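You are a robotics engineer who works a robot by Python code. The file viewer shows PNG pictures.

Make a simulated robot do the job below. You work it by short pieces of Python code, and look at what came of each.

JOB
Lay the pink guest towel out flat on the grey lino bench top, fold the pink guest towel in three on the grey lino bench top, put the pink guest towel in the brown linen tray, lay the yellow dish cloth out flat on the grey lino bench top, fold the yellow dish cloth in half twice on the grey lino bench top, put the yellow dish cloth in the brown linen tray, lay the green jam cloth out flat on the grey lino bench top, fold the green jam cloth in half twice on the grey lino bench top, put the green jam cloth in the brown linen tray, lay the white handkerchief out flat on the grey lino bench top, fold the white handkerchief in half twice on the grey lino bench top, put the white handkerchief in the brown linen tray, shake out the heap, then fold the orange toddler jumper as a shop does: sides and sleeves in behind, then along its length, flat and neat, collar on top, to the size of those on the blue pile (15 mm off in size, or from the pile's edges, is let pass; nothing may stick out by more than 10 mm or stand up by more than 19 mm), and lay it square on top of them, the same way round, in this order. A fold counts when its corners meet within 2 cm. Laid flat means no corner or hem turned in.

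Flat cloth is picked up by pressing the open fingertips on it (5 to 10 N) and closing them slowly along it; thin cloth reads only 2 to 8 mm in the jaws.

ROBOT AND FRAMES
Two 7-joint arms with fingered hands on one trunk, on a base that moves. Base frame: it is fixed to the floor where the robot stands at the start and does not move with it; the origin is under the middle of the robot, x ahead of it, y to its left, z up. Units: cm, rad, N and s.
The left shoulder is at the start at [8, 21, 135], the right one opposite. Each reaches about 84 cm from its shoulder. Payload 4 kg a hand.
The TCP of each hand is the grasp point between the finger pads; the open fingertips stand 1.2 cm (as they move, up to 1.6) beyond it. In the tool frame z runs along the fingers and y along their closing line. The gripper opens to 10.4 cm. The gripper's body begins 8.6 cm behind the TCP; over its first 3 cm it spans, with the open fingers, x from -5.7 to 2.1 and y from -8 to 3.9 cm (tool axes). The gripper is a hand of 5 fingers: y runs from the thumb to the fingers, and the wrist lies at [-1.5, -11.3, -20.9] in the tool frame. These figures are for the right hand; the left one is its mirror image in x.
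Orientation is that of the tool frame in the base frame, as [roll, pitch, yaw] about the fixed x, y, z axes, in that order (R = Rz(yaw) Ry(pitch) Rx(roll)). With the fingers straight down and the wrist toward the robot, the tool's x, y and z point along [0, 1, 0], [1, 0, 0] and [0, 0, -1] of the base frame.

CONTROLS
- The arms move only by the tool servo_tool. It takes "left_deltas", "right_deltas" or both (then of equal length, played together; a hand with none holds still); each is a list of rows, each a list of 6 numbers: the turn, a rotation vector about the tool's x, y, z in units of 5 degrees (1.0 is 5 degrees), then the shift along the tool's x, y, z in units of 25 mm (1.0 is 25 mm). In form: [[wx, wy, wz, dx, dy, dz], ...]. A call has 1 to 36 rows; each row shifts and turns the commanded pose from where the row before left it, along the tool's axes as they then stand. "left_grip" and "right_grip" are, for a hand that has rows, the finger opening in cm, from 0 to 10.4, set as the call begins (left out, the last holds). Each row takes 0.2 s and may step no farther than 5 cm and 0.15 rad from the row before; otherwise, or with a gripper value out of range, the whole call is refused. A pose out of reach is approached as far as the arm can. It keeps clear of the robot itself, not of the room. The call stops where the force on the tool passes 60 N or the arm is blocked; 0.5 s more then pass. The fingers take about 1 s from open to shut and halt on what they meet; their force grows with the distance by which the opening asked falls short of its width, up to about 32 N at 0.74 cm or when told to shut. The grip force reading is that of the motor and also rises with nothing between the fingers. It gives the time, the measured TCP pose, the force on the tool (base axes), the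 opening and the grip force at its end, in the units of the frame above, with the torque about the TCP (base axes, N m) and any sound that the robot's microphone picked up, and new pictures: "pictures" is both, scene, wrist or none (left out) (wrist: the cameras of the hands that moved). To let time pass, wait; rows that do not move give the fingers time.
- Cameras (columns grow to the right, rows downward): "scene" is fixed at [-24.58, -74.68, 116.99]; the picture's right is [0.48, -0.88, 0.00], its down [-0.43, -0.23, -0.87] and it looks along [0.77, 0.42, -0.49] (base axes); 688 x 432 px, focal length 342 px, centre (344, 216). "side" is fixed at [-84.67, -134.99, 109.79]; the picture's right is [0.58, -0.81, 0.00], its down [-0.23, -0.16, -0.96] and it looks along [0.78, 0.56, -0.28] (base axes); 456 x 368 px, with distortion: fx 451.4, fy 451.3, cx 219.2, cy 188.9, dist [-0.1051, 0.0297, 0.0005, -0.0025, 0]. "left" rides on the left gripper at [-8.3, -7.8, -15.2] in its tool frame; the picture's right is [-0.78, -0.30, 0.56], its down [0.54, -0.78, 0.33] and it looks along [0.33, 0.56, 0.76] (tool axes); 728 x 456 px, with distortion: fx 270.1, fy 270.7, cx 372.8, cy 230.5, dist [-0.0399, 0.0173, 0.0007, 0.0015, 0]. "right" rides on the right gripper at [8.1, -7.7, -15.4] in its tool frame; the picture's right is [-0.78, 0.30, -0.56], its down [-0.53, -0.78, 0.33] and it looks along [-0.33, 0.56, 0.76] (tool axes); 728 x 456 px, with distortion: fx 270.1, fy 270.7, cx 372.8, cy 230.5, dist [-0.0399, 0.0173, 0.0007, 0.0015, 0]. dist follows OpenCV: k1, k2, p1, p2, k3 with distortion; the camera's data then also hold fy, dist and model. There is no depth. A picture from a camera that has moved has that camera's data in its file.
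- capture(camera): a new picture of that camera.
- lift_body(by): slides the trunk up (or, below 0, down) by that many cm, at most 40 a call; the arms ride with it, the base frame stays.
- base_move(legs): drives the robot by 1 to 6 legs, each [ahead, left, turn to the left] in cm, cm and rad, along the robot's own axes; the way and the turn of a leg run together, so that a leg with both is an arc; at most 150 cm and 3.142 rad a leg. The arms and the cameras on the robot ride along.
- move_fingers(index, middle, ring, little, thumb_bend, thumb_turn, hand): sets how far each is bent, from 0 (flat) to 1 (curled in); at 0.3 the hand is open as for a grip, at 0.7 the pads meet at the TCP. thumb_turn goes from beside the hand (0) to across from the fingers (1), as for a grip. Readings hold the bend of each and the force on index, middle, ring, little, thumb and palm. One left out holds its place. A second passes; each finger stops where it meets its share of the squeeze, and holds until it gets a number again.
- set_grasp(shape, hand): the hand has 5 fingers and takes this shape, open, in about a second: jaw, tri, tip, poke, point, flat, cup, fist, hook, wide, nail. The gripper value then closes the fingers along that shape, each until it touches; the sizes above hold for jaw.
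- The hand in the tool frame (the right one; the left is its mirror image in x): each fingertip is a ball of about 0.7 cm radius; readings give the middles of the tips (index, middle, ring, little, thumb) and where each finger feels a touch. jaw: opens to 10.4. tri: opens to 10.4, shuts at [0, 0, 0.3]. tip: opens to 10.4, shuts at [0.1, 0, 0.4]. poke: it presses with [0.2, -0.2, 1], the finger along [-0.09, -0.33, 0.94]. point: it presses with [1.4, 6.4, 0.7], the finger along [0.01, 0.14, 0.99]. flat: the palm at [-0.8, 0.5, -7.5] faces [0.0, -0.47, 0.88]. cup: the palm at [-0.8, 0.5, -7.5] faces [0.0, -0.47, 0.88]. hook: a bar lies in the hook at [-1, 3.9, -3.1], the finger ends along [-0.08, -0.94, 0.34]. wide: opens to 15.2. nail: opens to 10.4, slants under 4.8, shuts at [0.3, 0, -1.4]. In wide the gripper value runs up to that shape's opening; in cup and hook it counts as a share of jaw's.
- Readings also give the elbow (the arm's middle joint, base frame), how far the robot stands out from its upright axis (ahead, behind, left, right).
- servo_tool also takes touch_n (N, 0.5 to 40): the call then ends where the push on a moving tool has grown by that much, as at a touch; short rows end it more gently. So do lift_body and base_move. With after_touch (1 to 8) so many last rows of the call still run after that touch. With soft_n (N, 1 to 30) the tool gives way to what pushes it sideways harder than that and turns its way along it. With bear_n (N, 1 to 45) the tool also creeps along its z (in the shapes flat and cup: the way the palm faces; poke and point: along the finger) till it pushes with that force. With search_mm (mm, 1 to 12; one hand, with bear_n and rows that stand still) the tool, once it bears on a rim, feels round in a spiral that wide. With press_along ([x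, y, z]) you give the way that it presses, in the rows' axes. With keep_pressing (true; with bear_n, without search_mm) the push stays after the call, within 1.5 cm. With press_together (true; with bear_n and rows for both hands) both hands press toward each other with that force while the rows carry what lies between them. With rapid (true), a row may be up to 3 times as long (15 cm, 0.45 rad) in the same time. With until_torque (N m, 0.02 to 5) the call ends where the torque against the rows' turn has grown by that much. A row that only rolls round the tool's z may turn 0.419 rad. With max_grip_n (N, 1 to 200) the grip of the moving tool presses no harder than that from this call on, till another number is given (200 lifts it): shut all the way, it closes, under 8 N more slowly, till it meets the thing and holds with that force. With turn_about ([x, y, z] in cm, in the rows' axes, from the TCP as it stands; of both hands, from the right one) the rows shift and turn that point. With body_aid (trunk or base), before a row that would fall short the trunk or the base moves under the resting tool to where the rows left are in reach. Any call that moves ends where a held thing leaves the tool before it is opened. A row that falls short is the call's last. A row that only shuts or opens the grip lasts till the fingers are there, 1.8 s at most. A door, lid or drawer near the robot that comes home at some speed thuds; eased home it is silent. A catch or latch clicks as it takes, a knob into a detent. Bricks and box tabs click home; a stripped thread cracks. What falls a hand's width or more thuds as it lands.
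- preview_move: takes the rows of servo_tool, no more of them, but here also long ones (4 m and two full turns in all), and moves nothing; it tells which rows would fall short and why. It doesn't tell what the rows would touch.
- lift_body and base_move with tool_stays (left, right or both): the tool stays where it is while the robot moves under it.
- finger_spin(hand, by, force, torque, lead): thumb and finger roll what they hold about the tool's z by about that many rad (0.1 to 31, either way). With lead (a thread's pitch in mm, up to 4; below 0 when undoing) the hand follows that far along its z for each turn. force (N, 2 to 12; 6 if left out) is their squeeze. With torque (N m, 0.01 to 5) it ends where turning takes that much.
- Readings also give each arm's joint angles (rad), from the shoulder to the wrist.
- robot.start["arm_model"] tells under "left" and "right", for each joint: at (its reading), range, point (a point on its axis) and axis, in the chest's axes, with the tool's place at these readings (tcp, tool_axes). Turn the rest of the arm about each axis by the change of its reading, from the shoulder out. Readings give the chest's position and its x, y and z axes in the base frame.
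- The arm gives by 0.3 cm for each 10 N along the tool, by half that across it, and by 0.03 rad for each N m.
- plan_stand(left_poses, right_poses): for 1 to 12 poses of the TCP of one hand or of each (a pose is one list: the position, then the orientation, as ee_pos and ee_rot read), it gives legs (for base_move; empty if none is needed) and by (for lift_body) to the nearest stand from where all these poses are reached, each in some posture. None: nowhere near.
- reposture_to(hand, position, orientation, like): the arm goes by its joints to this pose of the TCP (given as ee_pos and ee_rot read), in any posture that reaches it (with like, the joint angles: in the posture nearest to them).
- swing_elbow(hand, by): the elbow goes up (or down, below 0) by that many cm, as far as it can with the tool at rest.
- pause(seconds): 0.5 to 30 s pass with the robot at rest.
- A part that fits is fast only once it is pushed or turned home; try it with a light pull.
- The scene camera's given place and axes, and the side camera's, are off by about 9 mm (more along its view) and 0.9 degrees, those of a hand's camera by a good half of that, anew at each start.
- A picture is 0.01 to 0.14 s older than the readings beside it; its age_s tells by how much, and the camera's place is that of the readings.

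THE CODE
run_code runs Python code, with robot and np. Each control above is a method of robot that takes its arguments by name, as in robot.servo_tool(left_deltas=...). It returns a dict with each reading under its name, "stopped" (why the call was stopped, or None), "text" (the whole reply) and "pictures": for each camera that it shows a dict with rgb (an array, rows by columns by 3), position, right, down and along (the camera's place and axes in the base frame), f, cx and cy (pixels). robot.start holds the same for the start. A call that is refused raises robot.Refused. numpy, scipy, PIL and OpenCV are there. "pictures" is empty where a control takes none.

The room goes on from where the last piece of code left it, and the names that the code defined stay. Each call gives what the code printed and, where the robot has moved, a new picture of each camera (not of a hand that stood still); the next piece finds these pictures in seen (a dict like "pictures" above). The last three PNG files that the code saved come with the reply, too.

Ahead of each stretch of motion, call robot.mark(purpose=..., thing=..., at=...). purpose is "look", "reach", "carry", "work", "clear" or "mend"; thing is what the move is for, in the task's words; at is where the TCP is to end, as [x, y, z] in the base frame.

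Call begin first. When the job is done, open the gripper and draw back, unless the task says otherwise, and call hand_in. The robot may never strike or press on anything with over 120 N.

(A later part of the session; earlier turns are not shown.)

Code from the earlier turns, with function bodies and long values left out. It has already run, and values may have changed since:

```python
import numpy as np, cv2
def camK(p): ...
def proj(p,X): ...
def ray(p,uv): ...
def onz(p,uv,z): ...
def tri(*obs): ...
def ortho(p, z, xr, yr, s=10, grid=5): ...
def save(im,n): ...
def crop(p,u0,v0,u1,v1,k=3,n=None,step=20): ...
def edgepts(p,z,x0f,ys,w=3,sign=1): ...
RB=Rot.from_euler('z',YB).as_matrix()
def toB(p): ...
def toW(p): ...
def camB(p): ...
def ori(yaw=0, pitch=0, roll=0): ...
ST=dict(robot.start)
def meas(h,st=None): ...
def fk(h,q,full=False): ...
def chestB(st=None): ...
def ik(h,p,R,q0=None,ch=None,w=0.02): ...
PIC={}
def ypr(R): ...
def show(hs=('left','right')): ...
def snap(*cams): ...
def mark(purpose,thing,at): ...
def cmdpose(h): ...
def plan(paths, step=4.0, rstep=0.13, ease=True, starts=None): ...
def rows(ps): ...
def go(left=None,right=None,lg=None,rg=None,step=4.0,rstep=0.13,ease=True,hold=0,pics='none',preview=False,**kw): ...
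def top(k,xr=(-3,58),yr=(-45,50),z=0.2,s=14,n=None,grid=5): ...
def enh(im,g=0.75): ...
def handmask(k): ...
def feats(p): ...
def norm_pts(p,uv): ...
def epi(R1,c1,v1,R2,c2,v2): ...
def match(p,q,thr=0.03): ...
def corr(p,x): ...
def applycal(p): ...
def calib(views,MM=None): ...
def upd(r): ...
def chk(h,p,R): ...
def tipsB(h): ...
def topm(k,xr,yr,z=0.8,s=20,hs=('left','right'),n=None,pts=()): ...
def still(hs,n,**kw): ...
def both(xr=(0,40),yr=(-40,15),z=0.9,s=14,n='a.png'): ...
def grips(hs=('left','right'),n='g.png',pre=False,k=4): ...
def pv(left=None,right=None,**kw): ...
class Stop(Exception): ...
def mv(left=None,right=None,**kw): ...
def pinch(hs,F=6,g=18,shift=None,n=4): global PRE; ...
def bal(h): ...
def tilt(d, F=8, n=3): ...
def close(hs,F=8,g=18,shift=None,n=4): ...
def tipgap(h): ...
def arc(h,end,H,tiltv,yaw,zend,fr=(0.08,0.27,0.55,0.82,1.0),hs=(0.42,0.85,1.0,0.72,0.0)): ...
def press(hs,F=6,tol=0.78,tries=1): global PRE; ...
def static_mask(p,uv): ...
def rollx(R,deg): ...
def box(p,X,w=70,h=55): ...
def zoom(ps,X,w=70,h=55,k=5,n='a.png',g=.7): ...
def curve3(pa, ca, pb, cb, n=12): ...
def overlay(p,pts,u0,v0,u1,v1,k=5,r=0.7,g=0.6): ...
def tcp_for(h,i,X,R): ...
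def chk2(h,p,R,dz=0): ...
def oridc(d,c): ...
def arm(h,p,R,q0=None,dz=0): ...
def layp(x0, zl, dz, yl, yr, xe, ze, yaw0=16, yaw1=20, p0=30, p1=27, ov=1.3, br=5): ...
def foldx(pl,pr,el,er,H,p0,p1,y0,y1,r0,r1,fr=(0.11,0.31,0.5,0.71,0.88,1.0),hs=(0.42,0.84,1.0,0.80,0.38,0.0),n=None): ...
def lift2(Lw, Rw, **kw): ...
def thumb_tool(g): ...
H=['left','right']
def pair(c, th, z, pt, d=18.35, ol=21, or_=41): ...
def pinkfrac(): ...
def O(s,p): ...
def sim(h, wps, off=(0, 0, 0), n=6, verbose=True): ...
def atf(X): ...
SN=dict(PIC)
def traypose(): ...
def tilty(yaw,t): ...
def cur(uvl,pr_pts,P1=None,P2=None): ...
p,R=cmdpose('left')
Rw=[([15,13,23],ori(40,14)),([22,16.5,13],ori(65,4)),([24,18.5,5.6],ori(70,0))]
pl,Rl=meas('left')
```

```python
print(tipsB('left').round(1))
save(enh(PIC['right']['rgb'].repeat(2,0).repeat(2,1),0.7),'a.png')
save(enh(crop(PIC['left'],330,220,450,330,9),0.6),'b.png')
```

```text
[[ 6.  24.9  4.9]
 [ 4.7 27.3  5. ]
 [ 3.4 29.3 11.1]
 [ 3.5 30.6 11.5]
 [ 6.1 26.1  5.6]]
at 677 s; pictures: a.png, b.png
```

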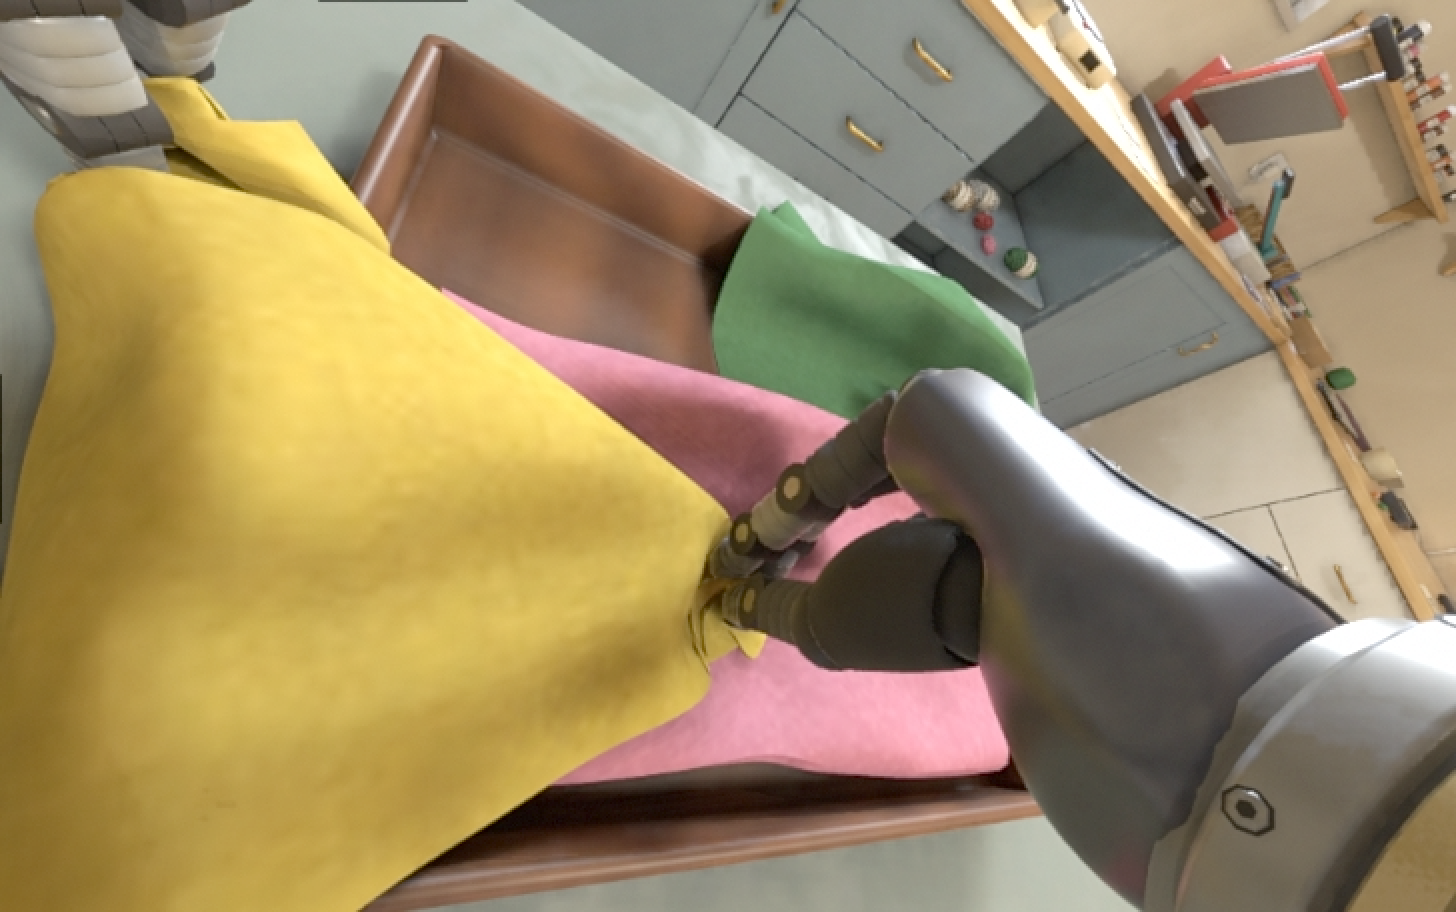

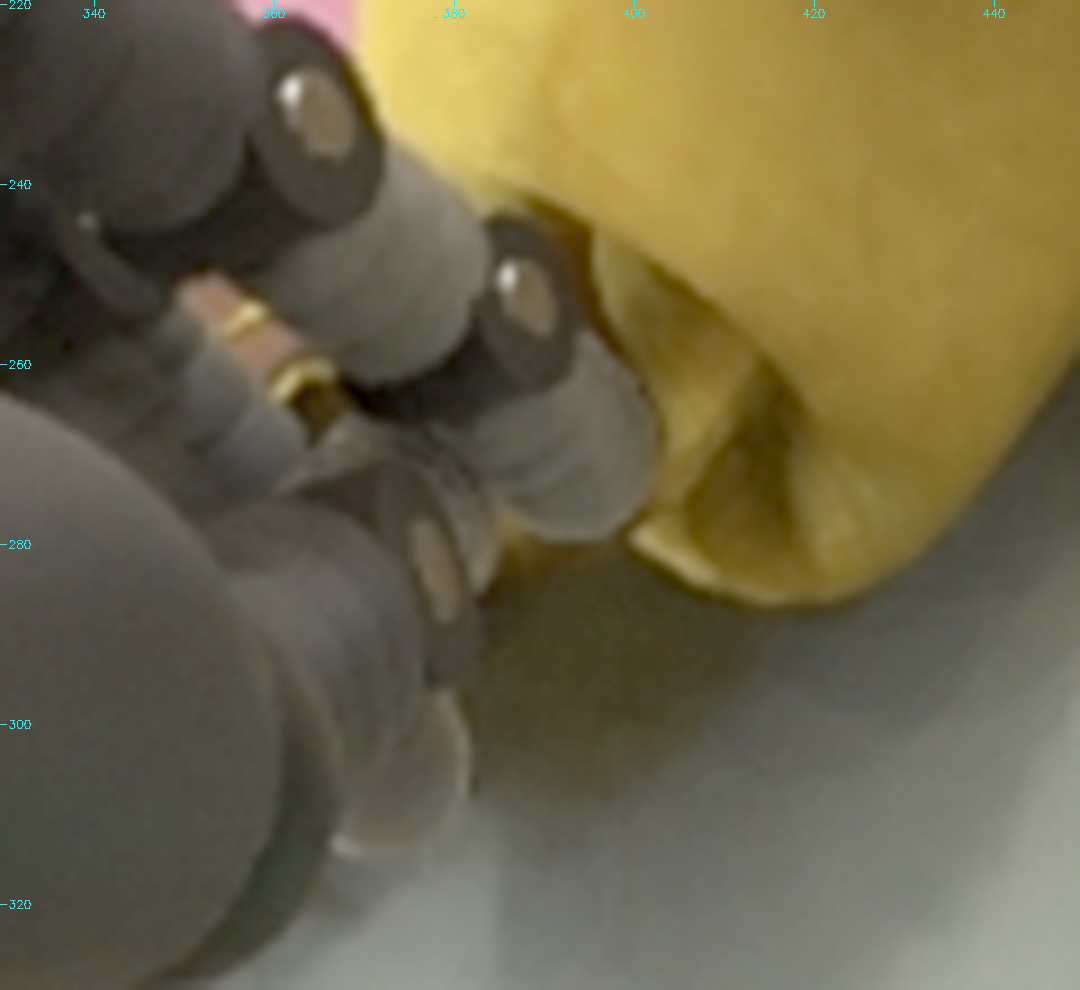

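```python
mark('mend','yellow dish cloth',[8,29,14])
go(left=[([7.8,26.5,6.0],ori(-15,12)),([8.8,26.6,6.6],ori(-15,5))],step=0.8)
show(H); print(tipgap('left'))
r=go(left=[([8.0,28.5,14],ori(-15,5))],step=0.3,ease=False,touch_n=8)
show(H); print([tipgap(h) for h in H]); snap('left','right','scene','side')
save(np.hstack([enh(crop(PIC['scene'],200,70,340,150,6),0.8),enh(crop(PIC['side'],90,60,230,140,6),0.8)]),'c.png')
grips(['left'])
```

```text
left p [ 8.83 26.67  6.36] ypr [-15.2   4.9  -0.1] F [-2.  -0.3  0.4] gap 0.02 gf 19.8 ff [0.1, 0.0, 0.0, 0.0, 0.0, 0.1] elb [-12.  60.  31.]
right p [23.95 18.73  3.86] ypr [70.1  0.7 -0.6] F [-2.9  0.2 20.3] gap 0.0 gf 14.0 ff [0.1, 0.0, 0.1, 0.0, 0.1, 0.1] elb [-8.  4. 22.]
[-0.07, -1.54]
stopped: stopped in row 14 (left hand): the force on the tool changed by as much as was asked; the commanded pose now lies on the row's line, as far along as the tool got
left p [ 8.73 27.37  9.41] ypr [-15.2   4.7   0. ] F [-0.1 -2.1 -5.1] gap 0.02 gf 20.3 ff [0.0, 0.0, 0.0, 0.1, 0.1, 0.1] elb [-12.  60.  33.]
right p [23.98 18.75  3.84] ypr [70.1  0.7 -0.6] F [-2.7  0.9 21.1] gap 0.0 gf 14.4 ff [0.1, 0.0, 0.0, 0.0, 0.0, 0.1] elb [-9.  4. 22.]
STOPPED stopped in row 14 (left hand): the force on the tool changed by as much as was asked; the commanded pose now lies on the row's line, as far along as the tool got
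[[-0.22, -1.54], [0.94, 1.5]]
at 686 s; pictures: scene, left, side, c.png, g.png
```

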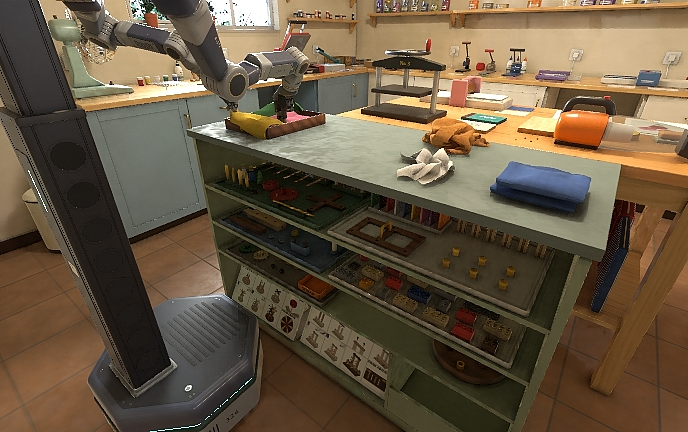

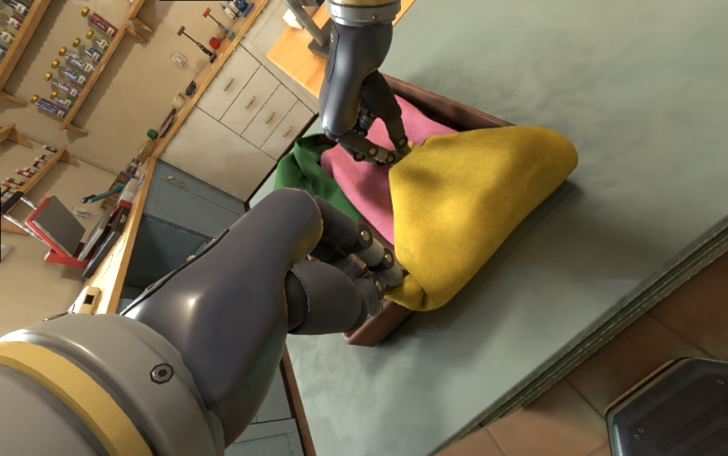

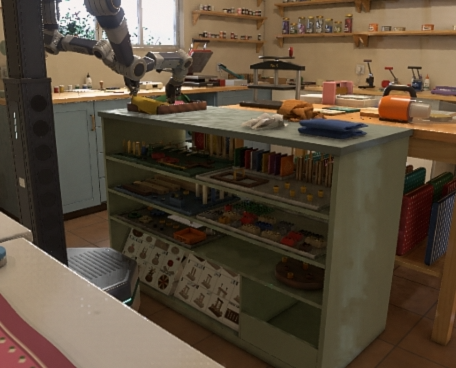

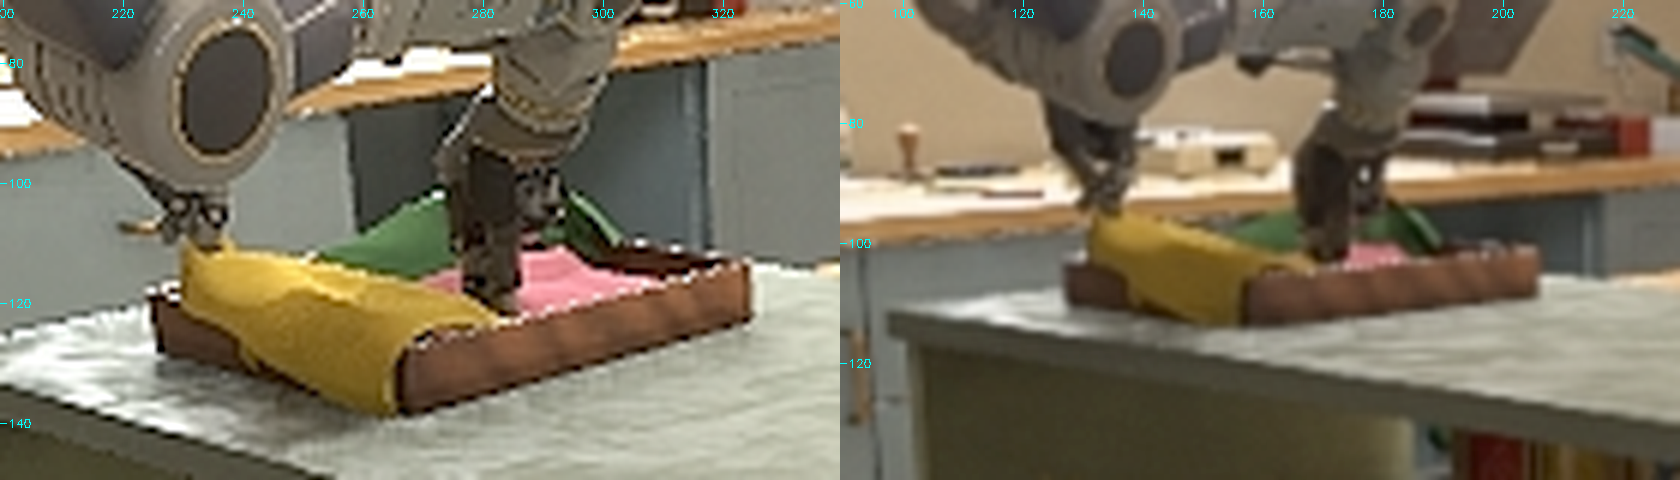

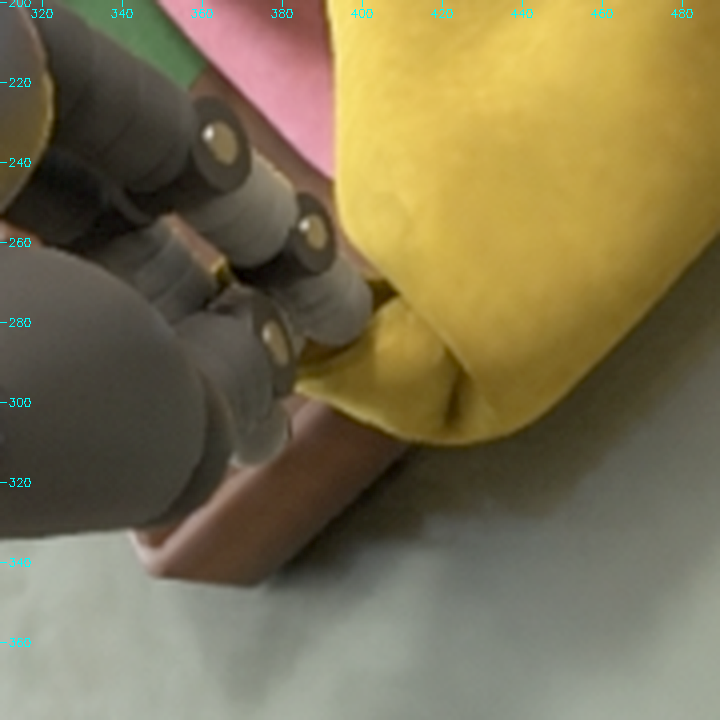

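```python
still(['right'],5,bear_n=32,keep_pressing=True)
for i in range(9):
    p,R=cmdpose('left'); d=R.T@np.array([-0.03,0.12,0.33])/2.5
    r=upd(robot.servo_tool(left_deltas=[[0,0,0,*map(float,d)],[0.]*6]))
    F=RB.T@np.array(ST['left_wrist_force']); Fr=RB.T@np.array(ST['right_wrist_force'])
    print(meas('left')[0].round(2),F.round(1),Fr.round(1),tipgap('left'),r['stopped'])
    if np.linalg.norm(F)>16 or r['stopped']: break
snap('left','right','scene','side')
save(np.hstack([enh(crop(PIC['scene'],200,70,340,150,6),0.8),enh(crop(PIC['side'],90,60,230,140,6),0.8)]),'c.png')
grips(['left'])
```

```text
[ 8.56 27.47  9.53] [ 0.9 -2.  -8.8] [-4.   0.  31.9] [-0.32, -1.66] None
[ 8.52 27.5   9.98] [  0.3  -3.8 -12.2] [-4.3  0.2 32.3] [-0.15, -1.54] None
[ 8.51 27.74 10.66] [-0.1 -0.1 -0.4] [-1.7  0.7 31.1] [-0.74, -1.68] None
[ 8.43 27.81 10.93] [-0.6 -0.1 -0.2] [-2.1  0.7 31.2] [-0.72, -1.66] None
[ 8.47 27.97 11.34] [0.1 0.1 0.2] [-1.1  0.  30.8] [-0.72, -1.66] None
[ 8.37 28.15 11.54] [-0.  -0.4 -0.5] [ 0.1 -0.2 31.4] [-0.72, -1.66] None
[ 8.37 28.2  12.06] [-1.   0.1 -0.8] [ 0.2  0.4 30.5] [-0.72, -1.66] None
[ 8.32 28.21 12.25] [-0.1 -0.1 -0.2] [ 0.1  0.6 31. ] [-0.72, -1.66] None
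[ 8.3  28.39 12.49] [ 0.2 -0.8 -0.3] [ 0.7  0.  29.9] [-0.72, -1.66] None
at 698 s; pictures: scene, left, side, c.png, g.png
```

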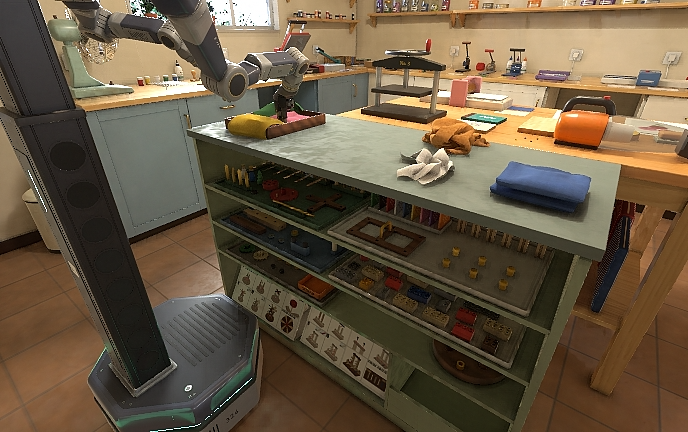

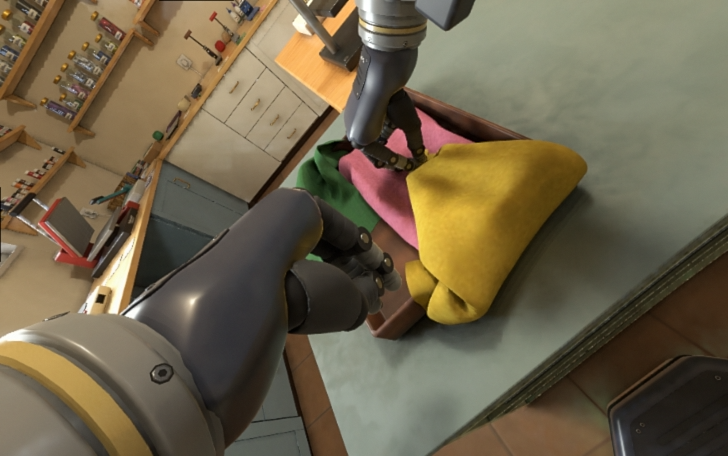

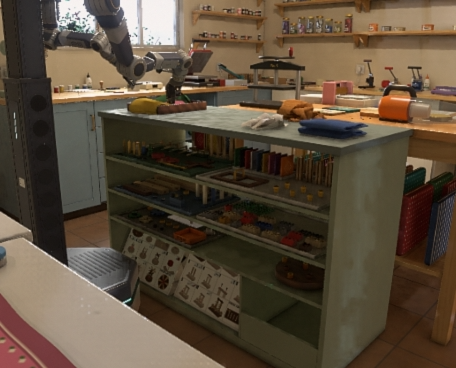

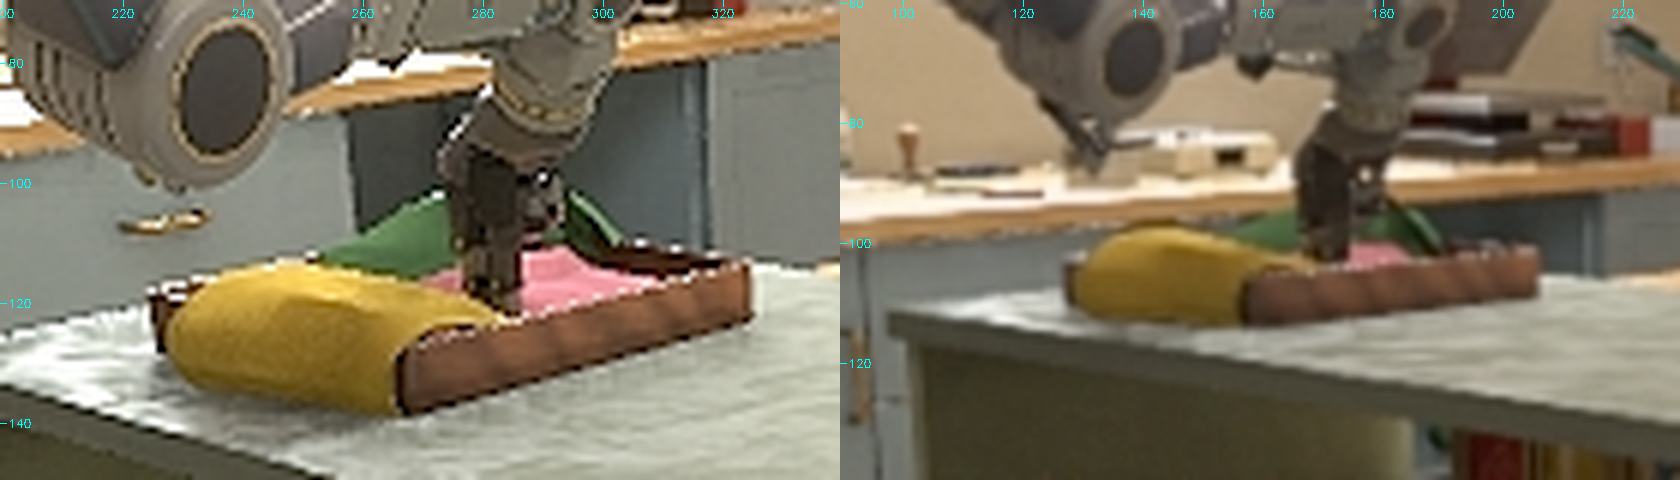

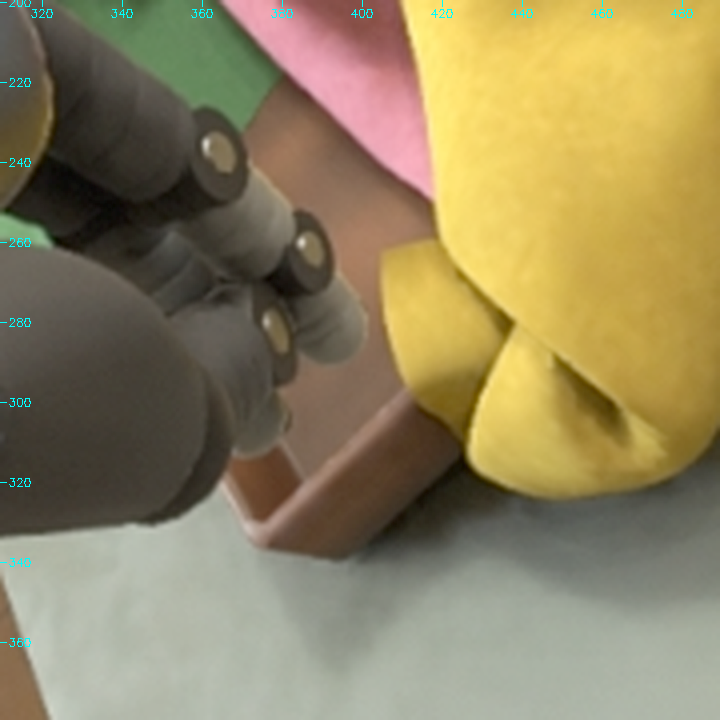

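```python
p,R=meas('right'); go(right=[(p+[0,0,0.9],R)],step=0.4)
show(H)
def big(p,u0,v0,u1,v1,k): 
    im=p['rgb'][v0:v1,u0:u1]; return cv2.resize(im,None,fx=k,fy=k,interpolation=cv2.INTER_NEAREST)
save(np.vstack([enh(big(SN['side'],132,86,196,110,24),0.55),enh(big(SN['scene'],234,100,298,124,24),0.55)]),'a.png')
```

```text
left p [ 8.68 28.56 12.58] ypr [-15.2   4.8  -0.2] F [ 0.2  0.6 -1.3] gap 0.02 gf 20.2 ff [0.0, 0.0, 0.0, 0.1, 0.0, 0.0] elb [-12.  62.  35.]
right p [24.01 18.75  4.18] ypr [70.2  0.6 -0.5] F [1.2 0.9 5.9] gap 0.0 gf 14.1 ff [0.0, 0.0, 0.0, 0.0, 0.1, 0.0] elb [-8.  4. 22.]
at 700 s; pictures: scene, right, side, a.png
```

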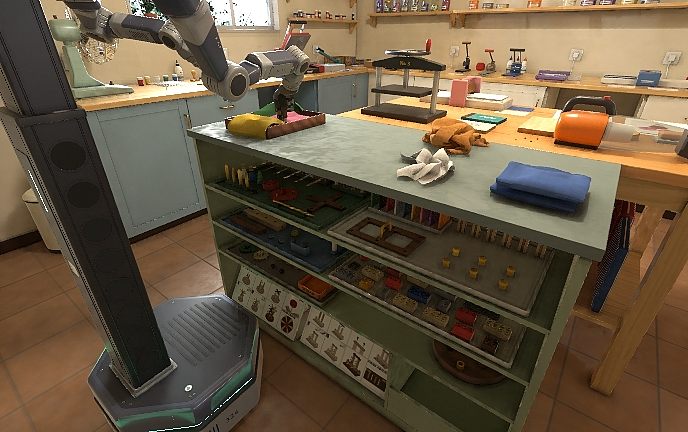

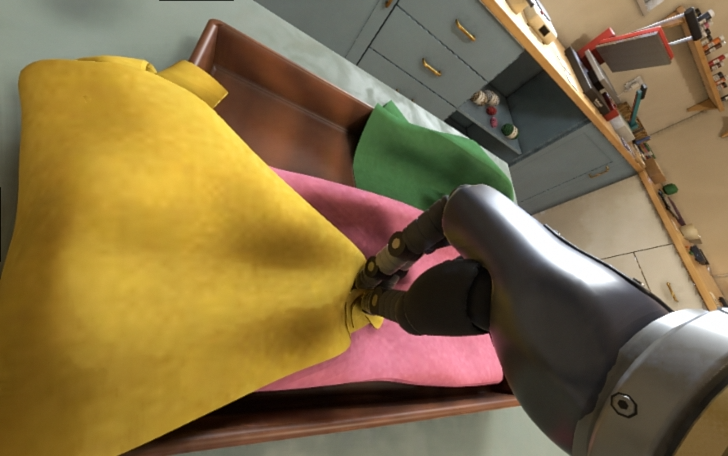

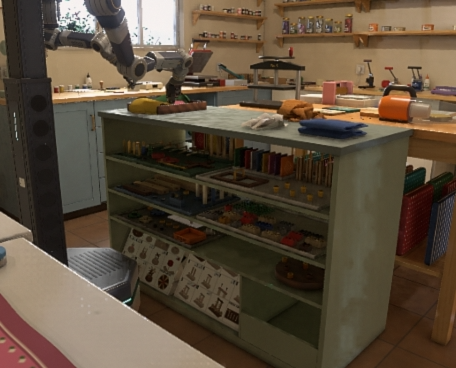

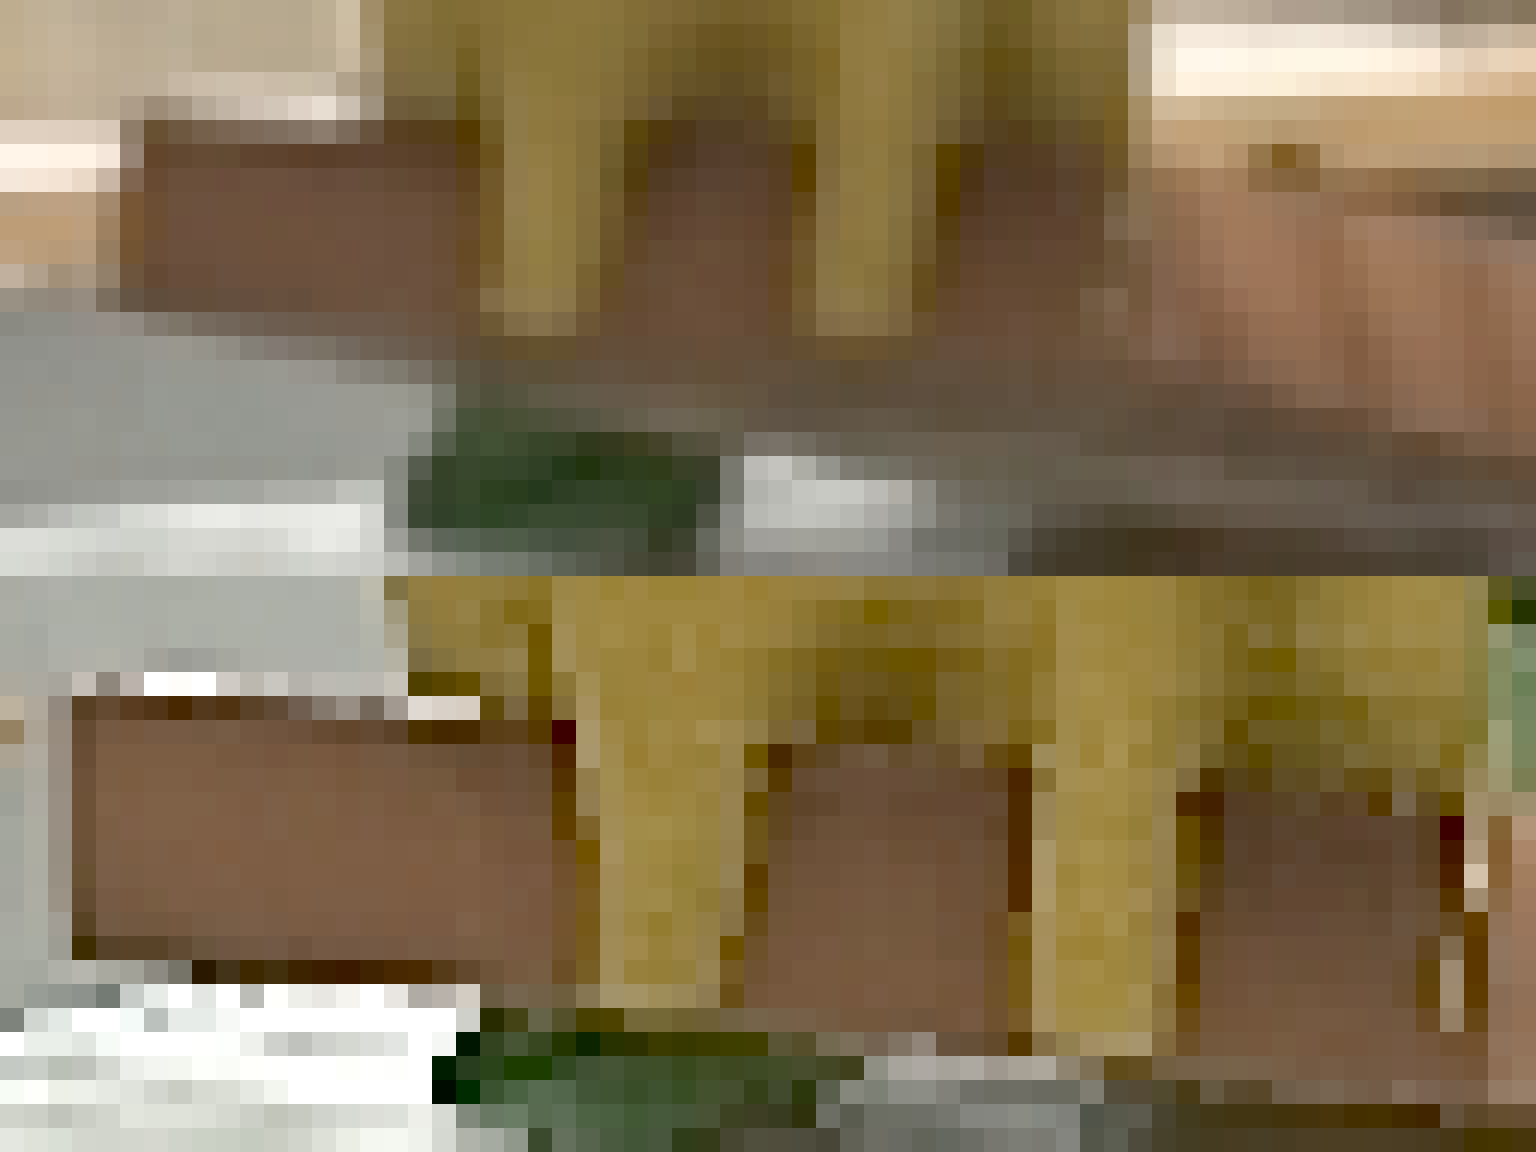

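```python
mark('mend','yellow dish cloth',[9.5,13,31.5])
p,R=meas('right')
Lw=[([6,36,13],ori(-50,0)),([3,37,8],tilty(-90,25)),([1.5,32,4],tilty(-90,50)),([2,30,3.4],tilty(-90,58))]
Rw=[(p+[-1,-0.5,5],R),([16,15.5,19],ori(45,12)),([10.5,13.5,25],ori(25,20)),([9.5,13,27.3],ori(22,20))]
mv(left=Lw,right=Rw,lg=6,step=3)
go(right=[([9.5,13,32],ori(22,20))],step=0.7,hold=2)
show(H); snap('left','right','scene','side')
save(enh(crop(PIC['left'],270,150,450,400,6),0.5),'a.png')
save(np.hstack([enh(crop(PIC['scene'],200,70,340,150,6),0.8),enh(crop(PIC['side'],90,60,230,140,6),0.8)]),'c.png')
```

```text
PREVIEW: left hand would fall short: row 16, 17 (row 16: joint 1, 3 at its end (1 is at the shoulder); short by 1.5 cm and 0.105 rad; another posture of the arm reaches the last pose; with body_aid the robot looks for a place from which the rows are in reach)
Traceback (most recent call last):
  File "code229", line 5, in <module>
    mv(left=Lw,right=Rw,lg=6,step=3)
    ~~^^^^^^^^^^^^^^^^^^^^^^^^^^^^^^
  File "code25", line 13, in mv
    if not pv(left,right,**kw): raise Stop('out of reach')
                                ^^^^^^^^^^^^^^^^^^^^^^^^^^
Stop: out of reach
at 700 s; pictures: scene, side
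```

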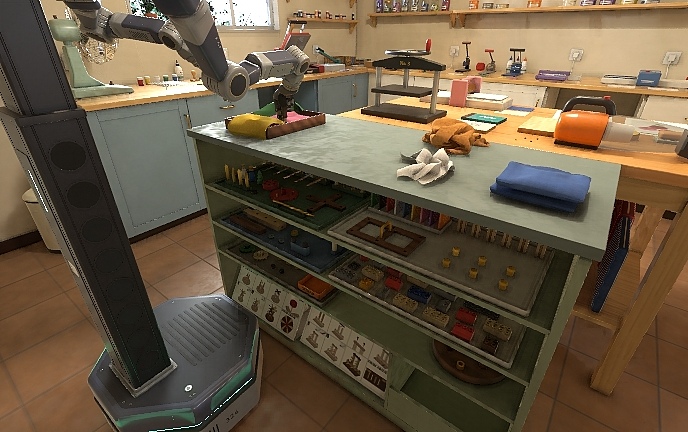

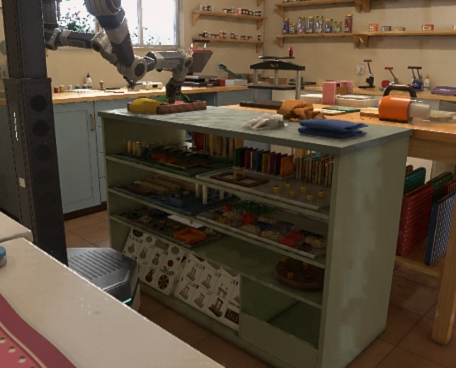

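```python
mark('mend','brown linen tray',[4,25,3.3])
p,R=meas('right')
Lw=[([6,36,13],ori(-50,0)),([3,37,8],tilty(-90,20)),([3,32,4],tilty(-95,38)),([3.5,25.5,3.3],tilty(-96,40))]
Rw=[(p+[-1,-0.5,5],R),([16,15.5,19],ori(45,12)),([10.5,13.5,25],ori(25,20)),([9.5,13,26.8],ori(22,20))]
mv(left=Lw,right=Rw,lg=5,step=3)
show(H); snap('left','right','scene','side')
save(enh(crop(PIC['left'],270,150,450,440,5),0.5),'a.png')
save(np.hstack([enh(crop(PIC['scene'],200,70,340,150,6),0.8),enh(crop(PIC['side'],90,60,230,140,6),0.8)]),'c.png')
save(top('right',(2,48),(4,44),z=5.2,s=20),'b.png')
```

```text
left p [ 3.15 25.46  3.08] ypr [-94.6  -4.   39.9] F [-0.1 -0.   0.2] gap 4.96 gf 0.0 ff [0.0, 0.0, 0.0, 0.0, 0.1, 0.0] elb [-28.  59.  24.]
right p [ 9.51 12.96 26.72] ypr [22.3 19.2  0. ] F [-0.2  0.4 -0.4] gap 0.0 gf 14.6 ff [0.0, 0.0, 0.1, 0.0, 0.0, 0.0] elb [-21.   3.  16.]
at 706 s; pictures: scene, right, left, side, a.png, c.png, b.png
```

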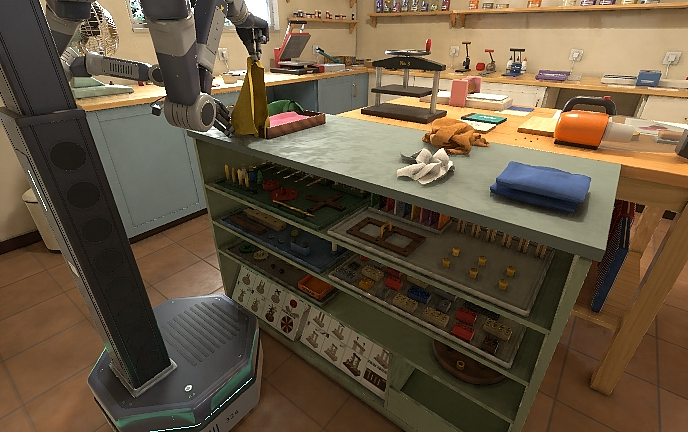

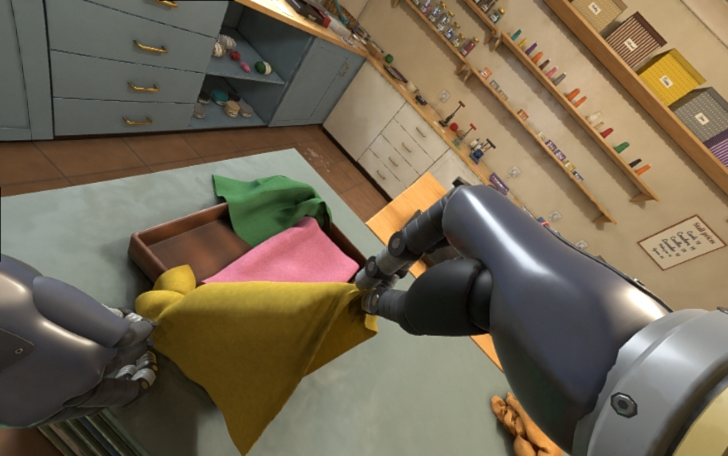

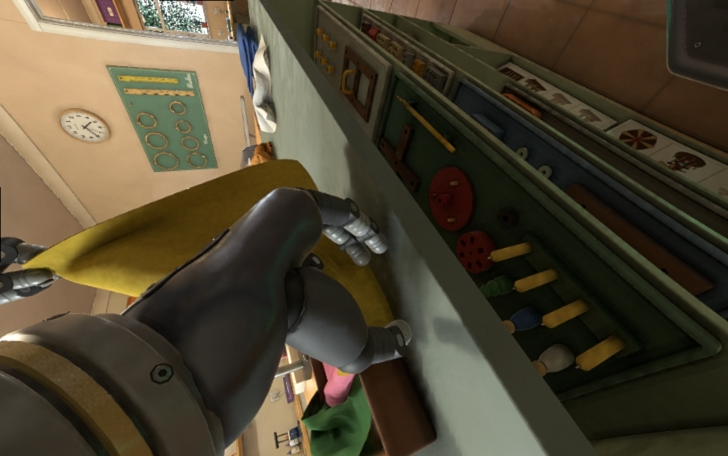

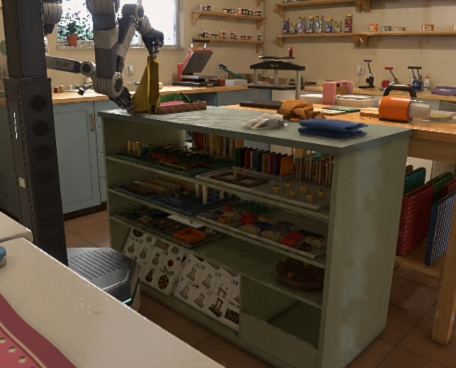

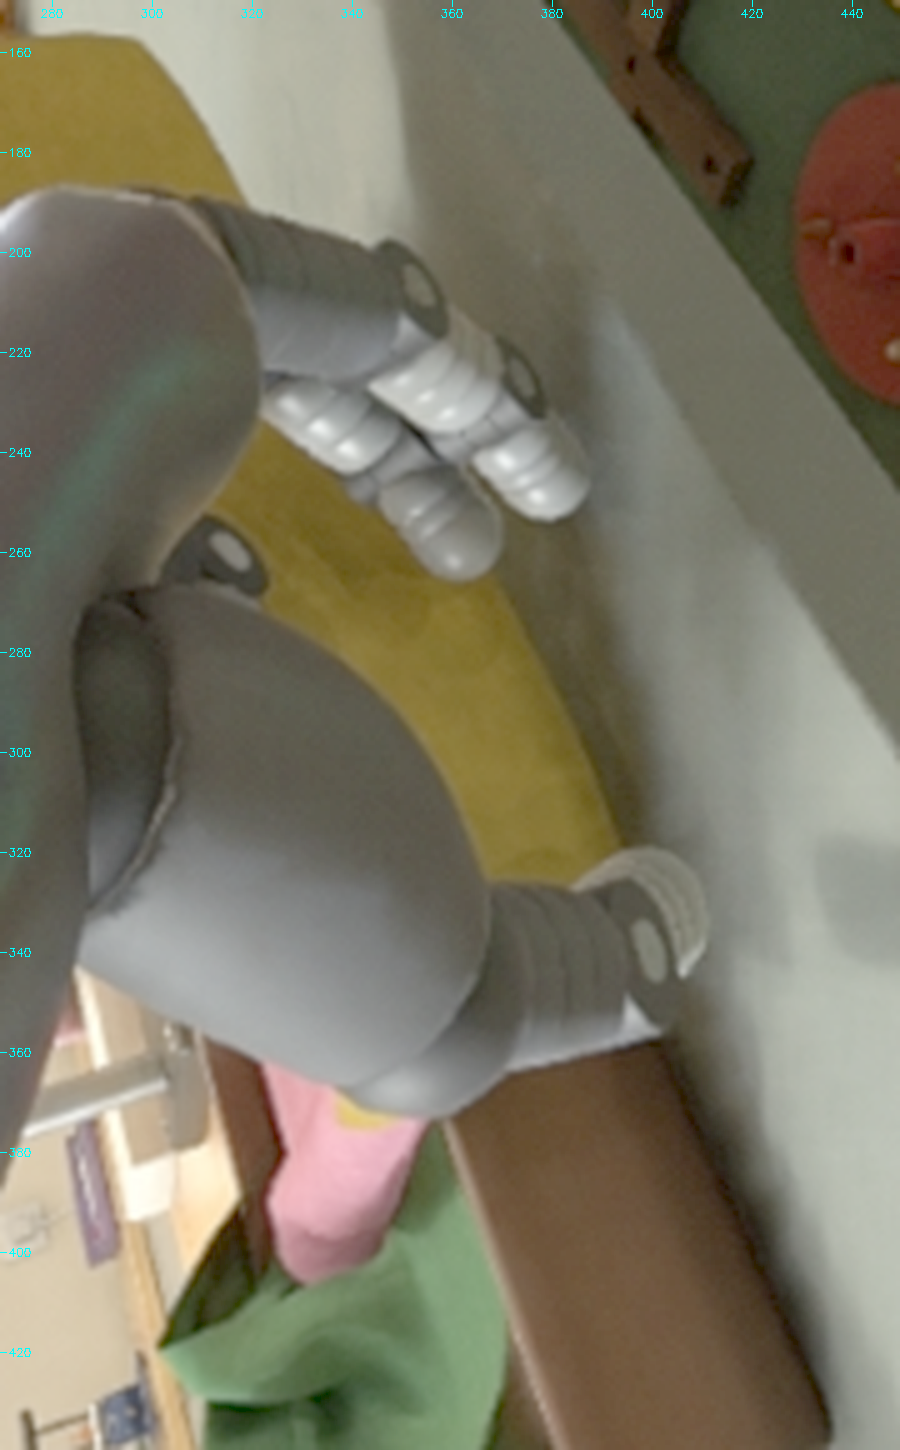

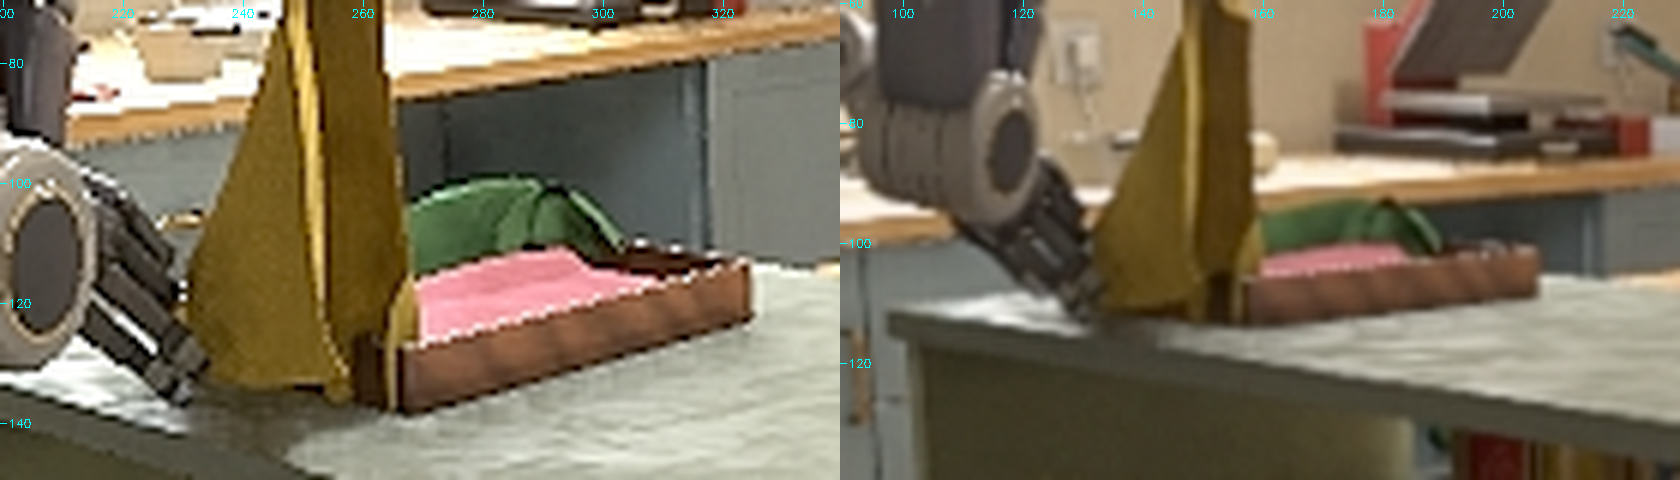

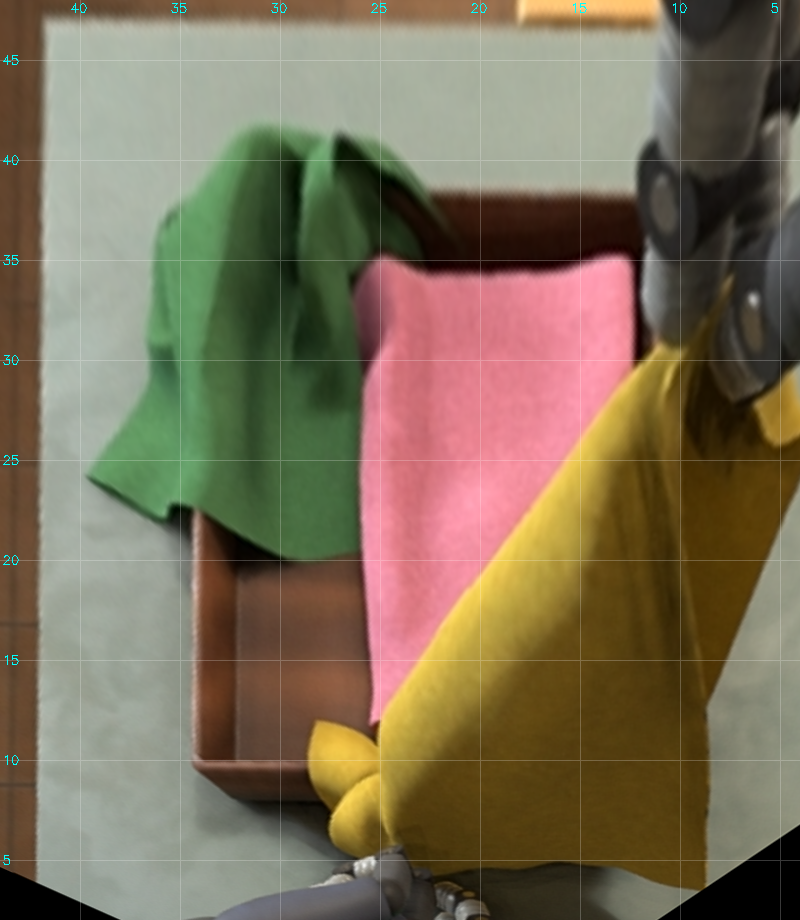

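```python
mark('mend','brown linen tray',[12,23,3.3])
Rt=tilty(-96,40)
go(left=[([5,23,3.3],Rt),([6.6,22.6,3.3],Rt)],step=1)
show(['left'])
for x in (8.2,10,12):
    go(left=[([x,22.6+(x-8)*0.25,3.3],Rt)],right=[([9.5+(x-7.5),13+(x-8)*0.25,27.0],ori(22,20))],step=0.6,ease=False)
    print(meas('left')[0].round(1),(RB.T@ST['left_wrist_force']).round(1),(RB.T@ST['right_wrist_force']).round(1))
snap('left','right','scene','side')
save(np.hstack([enh(crop(PIC['scene'],200,70,340,150,6),0.8),enh(crop(PIC['side'],90,60,230,140,6),0.8)]),'c.png')
save(top('right',(2,48),(4,44),z=5.0,s=20),'b.png')
```

```text
left p [ 6.86 22.52  3.5 ] ypr [-94.5  -3.9  39.9] F [ 0.3 -0.3 -0.2] gap 4.96 gf 0.0 ff [0.0, 0.0, 0.1, 0.1, 0.0, 0.0] elb [-26.  55.  22.]
[ 8.1 22.8  3.3] [-0.4  0.  -0.5] [ 0.3 -0.4  0.6]
[ 9.9 22.9  3.3] [-1.1  0.2 -0.7] [-1.   0.2 -0.4]
[11.9 23.7  3.4] [-2.9 -0.5  0.3] [-0.3  0.1 -0.2]
at 713 s; pictures: scene, right, left, side, c.png, b.png
```

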